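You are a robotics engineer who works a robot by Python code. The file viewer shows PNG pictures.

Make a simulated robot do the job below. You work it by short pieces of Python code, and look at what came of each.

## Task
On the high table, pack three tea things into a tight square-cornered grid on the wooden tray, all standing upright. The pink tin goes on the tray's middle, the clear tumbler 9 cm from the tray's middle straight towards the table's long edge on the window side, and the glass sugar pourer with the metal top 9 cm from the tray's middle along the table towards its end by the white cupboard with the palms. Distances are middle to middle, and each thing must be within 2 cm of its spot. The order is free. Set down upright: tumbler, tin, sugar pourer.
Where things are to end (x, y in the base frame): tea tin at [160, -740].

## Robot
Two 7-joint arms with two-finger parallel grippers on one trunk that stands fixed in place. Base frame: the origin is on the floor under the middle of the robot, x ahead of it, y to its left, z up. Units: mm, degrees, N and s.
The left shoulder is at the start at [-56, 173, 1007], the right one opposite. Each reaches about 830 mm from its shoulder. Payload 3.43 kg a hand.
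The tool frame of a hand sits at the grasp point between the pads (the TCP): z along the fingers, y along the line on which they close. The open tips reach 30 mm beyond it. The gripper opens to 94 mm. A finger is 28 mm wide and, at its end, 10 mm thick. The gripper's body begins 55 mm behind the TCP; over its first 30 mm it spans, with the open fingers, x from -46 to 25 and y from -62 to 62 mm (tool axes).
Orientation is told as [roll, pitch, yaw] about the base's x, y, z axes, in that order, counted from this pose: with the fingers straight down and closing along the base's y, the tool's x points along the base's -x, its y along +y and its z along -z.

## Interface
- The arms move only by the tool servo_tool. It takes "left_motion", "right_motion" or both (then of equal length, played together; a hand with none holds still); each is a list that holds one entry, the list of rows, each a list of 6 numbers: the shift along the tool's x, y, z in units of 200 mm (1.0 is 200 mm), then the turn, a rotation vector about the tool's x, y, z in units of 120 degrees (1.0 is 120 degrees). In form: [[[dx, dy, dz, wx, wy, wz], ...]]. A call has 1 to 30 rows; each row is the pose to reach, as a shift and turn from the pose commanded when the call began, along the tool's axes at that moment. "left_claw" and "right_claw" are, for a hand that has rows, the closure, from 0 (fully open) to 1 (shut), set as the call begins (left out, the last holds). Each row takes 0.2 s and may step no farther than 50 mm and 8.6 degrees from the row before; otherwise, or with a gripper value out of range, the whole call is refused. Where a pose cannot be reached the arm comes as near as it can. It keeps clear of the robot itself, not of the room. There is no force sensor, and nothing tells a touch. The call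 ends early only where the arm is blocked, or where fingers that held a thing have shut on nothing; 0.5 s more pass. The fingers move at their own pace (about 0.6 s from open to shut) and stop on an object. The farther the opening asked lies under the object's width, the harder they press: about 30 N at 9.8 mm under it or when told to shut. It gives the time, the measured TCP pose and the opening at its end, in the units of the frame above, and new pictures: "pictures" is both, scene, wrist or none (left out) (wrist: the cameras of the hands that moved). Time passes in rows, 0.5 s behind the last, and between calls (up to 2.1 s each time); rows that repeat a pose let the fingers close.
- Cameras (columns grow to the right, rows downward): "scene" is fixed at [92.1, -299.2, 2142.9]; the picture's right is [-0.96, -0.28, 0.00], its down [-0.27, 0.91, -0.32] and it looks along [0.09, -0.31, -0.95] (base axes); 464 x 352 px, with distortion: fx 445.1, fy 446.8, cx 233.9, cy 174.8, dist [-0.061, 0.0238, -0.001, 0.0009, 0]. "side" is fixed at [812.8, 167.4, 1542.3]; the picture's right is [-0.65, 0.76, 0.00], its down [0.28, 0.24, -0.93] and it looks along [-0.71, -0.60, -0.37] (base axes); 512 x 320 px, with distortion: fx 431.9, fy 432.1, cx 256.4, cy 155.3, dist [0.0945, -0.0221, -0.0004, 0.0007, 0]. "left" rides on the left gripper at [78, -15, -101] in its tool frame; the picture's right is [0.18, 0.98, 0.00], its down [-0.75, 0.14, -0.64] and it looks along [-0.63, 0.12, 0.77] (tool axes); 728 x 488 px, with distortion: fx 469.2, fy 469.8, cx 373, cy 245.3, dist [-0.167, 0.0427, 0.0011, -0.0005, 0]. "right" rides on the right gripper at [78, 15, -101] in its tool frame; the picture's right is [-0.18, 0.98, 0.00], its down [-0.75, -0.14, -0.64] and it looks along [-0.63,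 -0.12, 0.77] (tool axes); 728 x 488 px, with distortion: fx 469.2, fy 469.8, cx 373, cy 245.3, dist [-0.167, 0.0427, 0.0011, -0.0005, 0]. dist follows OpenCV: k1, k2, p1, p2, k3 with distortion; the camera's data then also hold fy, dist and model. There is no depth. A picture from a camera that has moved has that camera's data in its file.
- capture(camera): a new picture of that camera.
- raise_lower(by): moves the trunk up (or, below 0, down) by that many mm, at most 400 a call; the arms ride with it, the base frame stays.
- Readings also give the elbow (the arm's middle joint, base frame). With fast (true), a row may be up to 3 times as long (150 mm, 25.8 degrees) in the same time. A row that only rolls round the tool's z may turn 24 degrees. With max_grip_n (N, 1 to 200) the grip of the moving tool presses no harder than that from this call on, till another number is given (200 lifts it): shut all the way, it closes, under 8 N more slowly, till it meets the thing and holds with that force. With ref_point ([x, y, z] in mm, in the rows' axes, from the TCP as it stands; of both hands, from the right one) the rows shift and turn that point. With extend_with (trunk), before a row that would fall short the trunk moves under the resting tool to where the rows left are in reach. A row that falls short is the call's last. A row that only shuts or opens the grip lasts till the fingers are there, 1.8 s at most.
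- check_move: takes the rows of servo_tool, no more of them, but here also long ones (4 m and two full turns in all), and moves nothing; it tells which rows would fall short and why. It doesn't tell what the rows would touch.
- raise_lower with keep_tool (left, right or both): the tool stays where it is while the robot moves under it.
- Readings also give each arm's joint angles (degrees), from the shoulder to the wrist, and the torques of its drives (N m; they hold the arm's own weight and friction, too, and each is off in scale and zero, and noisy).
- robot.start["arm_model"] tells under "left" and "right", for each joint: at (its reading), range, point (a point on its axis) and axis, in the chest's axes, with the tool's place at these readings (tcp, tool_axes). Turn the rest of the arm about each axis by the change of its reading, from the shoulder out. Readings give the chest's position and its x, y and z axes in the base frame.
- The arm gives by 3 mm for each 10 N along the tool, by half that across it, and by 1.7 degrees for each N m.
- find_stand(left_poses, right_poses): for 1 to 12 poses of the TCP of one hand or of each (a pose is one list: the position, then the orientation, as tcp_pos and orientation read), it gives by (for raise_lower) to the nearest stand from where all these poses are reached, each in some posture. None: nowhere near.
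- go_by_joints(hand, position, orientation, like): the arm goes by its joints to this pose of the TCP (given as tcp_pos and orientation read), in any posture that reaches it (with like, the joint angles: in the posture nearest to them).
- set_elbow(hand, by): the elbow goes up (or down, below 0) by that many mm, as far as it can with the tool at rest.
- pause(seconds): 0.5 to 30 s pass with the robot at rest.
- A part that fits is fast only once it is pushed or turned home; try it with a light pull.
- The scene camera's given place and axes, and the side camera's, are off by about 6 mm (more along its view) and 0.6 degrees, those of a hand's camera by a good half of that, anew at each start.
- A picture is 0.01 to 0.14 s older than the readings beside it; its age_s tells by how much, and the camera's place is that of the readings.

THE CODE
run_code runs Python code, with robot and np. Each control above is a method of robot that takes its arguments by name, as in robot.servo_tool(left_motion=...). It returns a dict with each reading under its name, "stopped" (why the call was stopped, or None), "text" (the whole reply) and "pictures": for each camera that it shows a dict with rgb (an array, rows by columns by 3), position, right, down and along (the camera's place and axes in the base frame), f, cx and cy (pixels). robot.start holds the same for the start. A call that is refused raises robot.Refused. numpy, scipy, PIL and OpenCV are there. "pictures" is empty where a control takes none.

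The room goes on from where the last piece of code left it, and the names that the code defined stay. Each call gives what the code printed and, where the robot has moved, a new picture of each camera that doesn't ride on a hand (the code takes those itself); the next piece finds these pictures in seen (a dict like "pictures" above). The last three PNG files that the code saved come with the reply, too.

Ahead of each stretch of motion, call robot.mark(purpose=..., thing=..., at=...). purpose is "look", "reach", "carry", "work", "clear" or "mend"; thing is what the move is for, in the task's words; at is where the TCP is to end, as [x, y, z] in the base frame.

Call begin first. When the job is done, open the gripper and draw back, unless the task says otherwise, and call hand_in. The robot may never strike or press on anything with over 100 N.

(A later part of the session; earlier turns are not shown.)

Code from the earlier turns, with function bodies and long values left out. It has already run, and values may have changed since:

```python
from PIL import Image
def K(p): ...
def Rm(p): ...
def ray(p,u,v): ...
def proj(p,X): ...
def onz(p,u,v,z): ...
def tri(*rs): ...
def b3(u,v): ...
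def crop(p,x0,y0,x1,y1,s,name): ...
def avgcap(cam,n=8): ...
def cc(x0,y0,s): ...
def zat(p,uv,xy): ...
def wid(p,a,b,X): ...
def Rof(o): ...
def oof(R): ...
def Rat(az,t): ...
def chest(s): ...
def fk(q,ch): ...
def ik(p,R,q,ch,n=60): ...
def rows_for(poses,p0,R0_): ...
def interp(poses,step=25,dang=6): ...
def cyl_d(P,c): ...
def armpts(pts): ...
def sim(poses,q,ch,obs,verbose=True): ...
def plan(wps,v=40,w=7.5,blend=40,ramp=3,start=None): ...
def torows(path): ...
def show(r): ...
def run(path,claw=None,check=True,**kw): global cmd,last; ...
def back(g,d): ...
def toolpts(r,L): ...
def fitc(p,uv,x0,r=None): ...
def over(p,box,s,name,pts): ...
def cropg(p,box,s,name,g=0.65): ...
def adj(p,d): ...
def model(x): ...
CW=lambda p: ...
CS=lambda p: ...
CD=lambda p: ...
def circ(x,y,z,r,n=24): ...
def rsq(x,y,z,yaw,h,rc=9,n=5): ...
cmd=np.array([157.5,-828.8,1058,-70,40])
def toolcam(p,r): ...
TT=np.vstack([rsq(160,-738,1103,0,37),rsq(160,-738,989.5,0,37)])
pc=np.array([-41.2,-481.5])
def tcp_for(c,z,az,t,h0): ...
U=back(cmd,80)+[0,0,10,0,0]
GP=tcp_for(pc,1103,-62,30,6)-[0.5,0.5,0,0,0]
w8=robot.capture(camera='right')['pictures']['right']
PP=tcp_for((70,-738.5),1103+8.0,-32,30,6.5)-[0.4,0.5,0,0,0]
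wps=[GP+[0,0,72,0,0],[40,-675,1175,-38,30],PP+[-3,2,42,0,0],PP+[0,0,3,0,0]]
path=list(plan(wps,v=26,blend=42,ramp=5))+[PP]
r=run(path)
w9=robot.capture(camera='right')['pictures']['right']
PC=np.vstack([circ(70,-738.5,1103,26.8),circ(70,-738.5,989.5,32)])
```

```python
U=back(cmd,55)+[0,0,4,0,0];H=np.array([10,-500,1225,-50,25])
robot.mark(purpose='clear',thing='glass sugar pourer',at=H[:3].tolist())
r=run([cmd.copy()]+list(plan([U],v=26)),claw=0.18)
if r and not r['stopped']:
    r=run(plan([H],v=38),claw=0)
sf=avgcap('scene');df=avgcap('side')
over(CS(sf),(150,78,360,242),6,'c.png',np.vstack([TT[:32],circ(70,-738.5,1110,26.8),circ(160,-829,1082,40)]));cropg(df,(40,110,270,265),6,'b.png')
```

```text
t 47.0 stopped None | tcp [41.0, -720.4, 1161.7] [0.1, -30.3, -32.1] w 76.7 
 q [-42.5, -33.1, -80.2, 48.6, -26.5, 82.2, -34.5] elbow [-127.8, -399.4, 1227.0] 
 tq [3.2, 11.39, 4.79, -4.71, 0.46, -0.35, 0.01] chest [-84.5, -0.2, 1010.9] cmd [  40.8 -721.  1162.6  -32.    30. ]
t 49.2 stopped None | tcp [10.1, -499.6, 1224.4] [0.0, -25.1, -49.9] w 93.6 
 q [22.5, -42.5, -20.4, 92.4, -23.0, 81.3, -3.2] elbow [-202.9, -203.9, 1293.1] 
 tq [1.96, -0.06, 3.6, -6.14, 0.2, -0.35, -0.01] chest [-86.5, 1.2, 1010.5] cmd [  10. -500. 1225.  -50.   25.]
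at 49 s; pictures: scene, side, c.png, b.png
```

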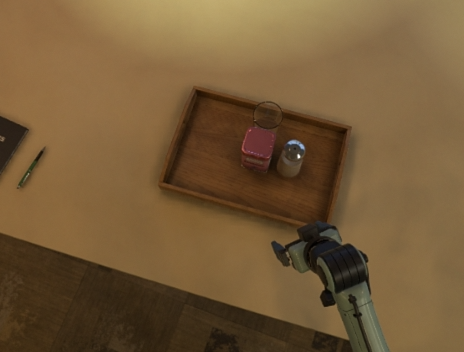

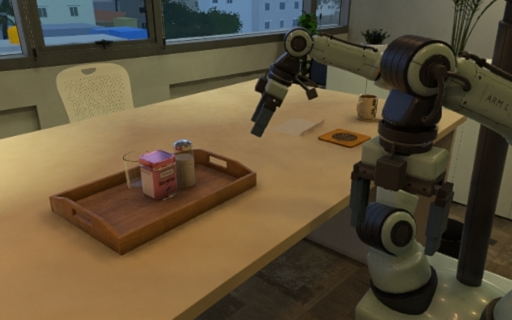

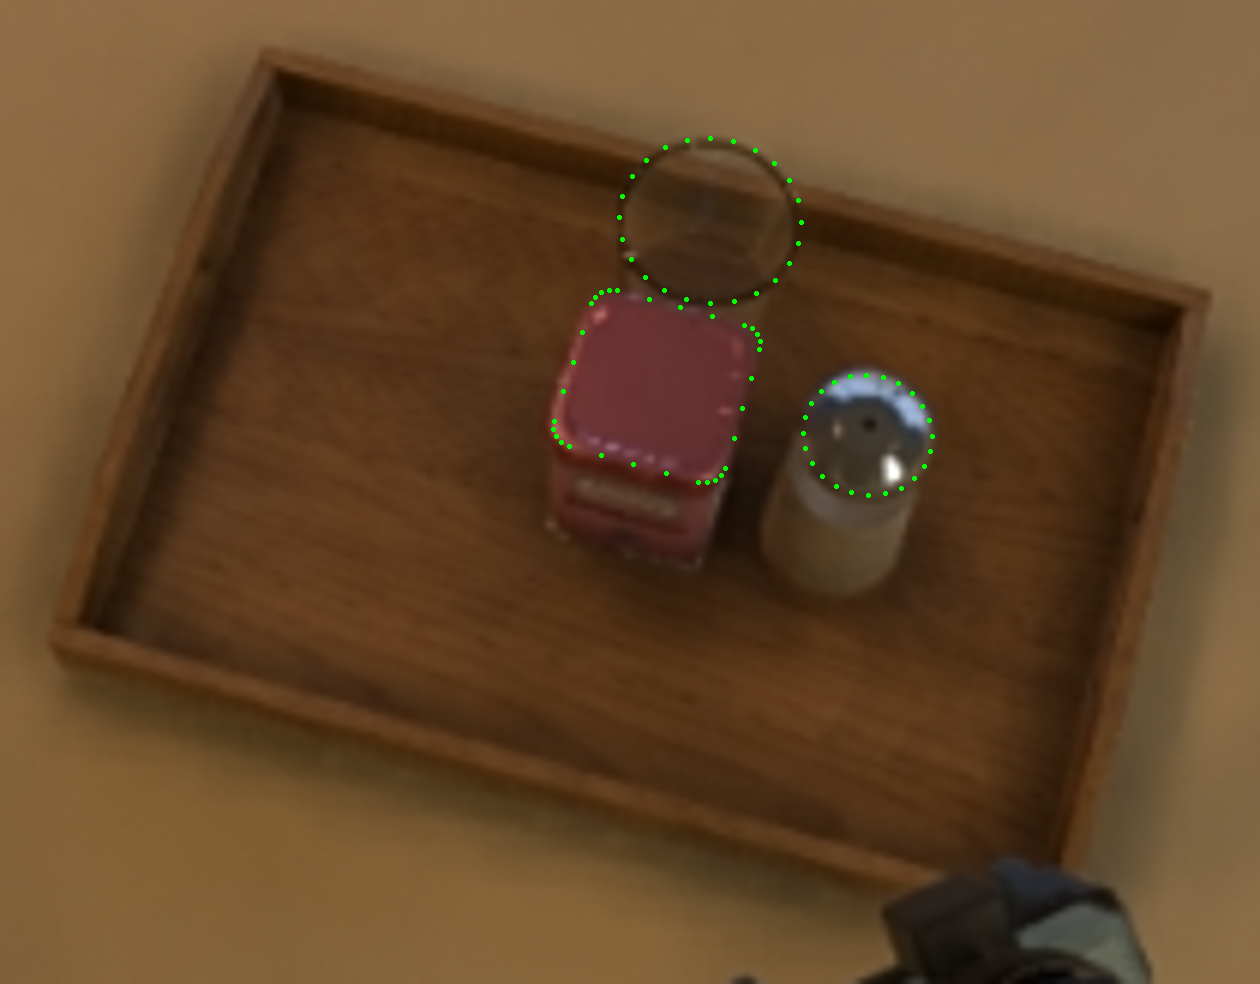

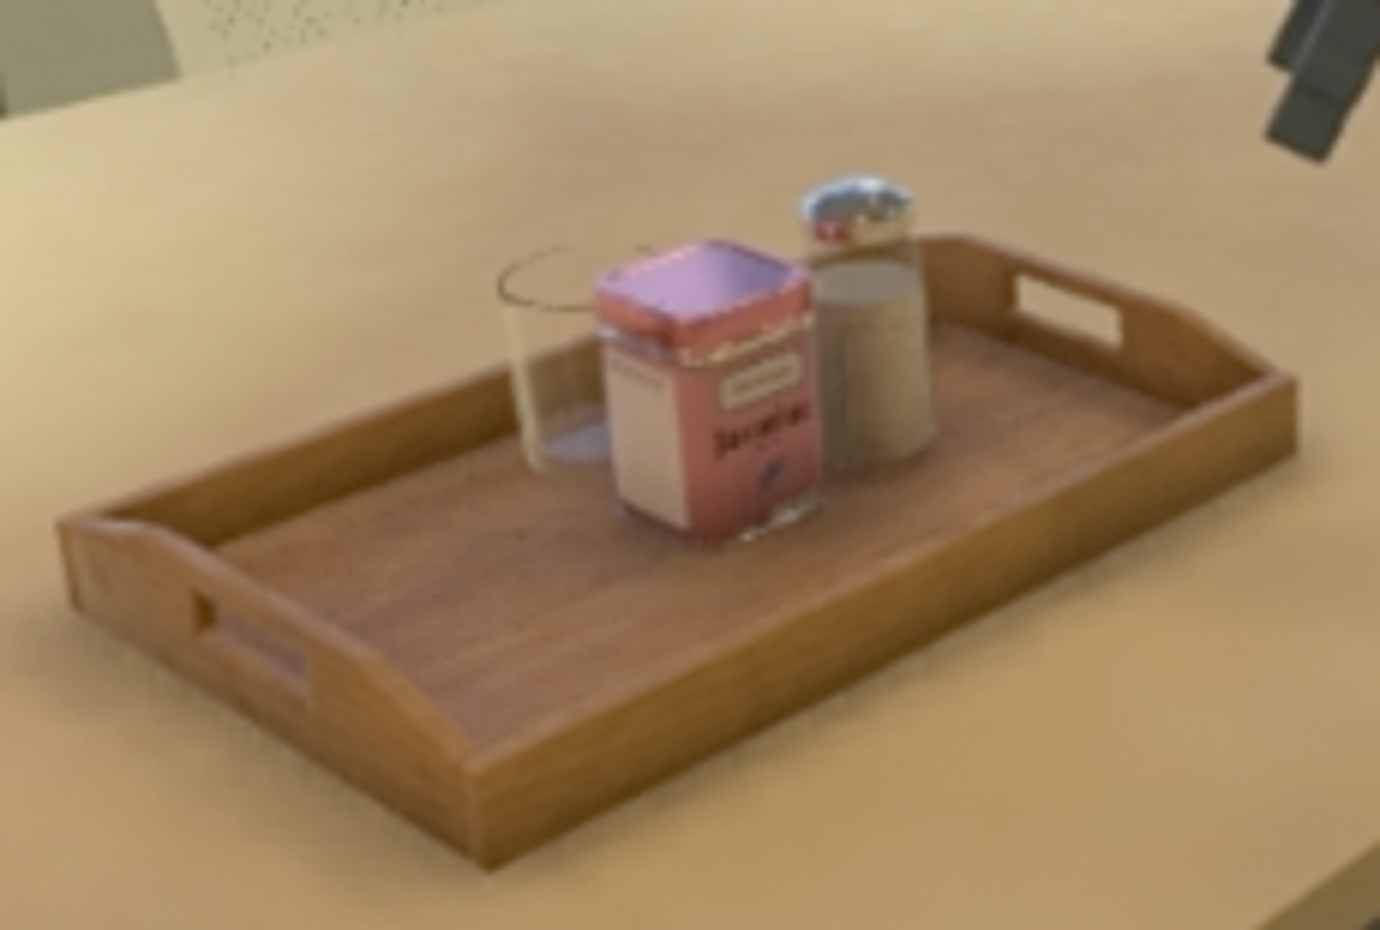

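Request:
hand_in()

```text
Handed in.
```

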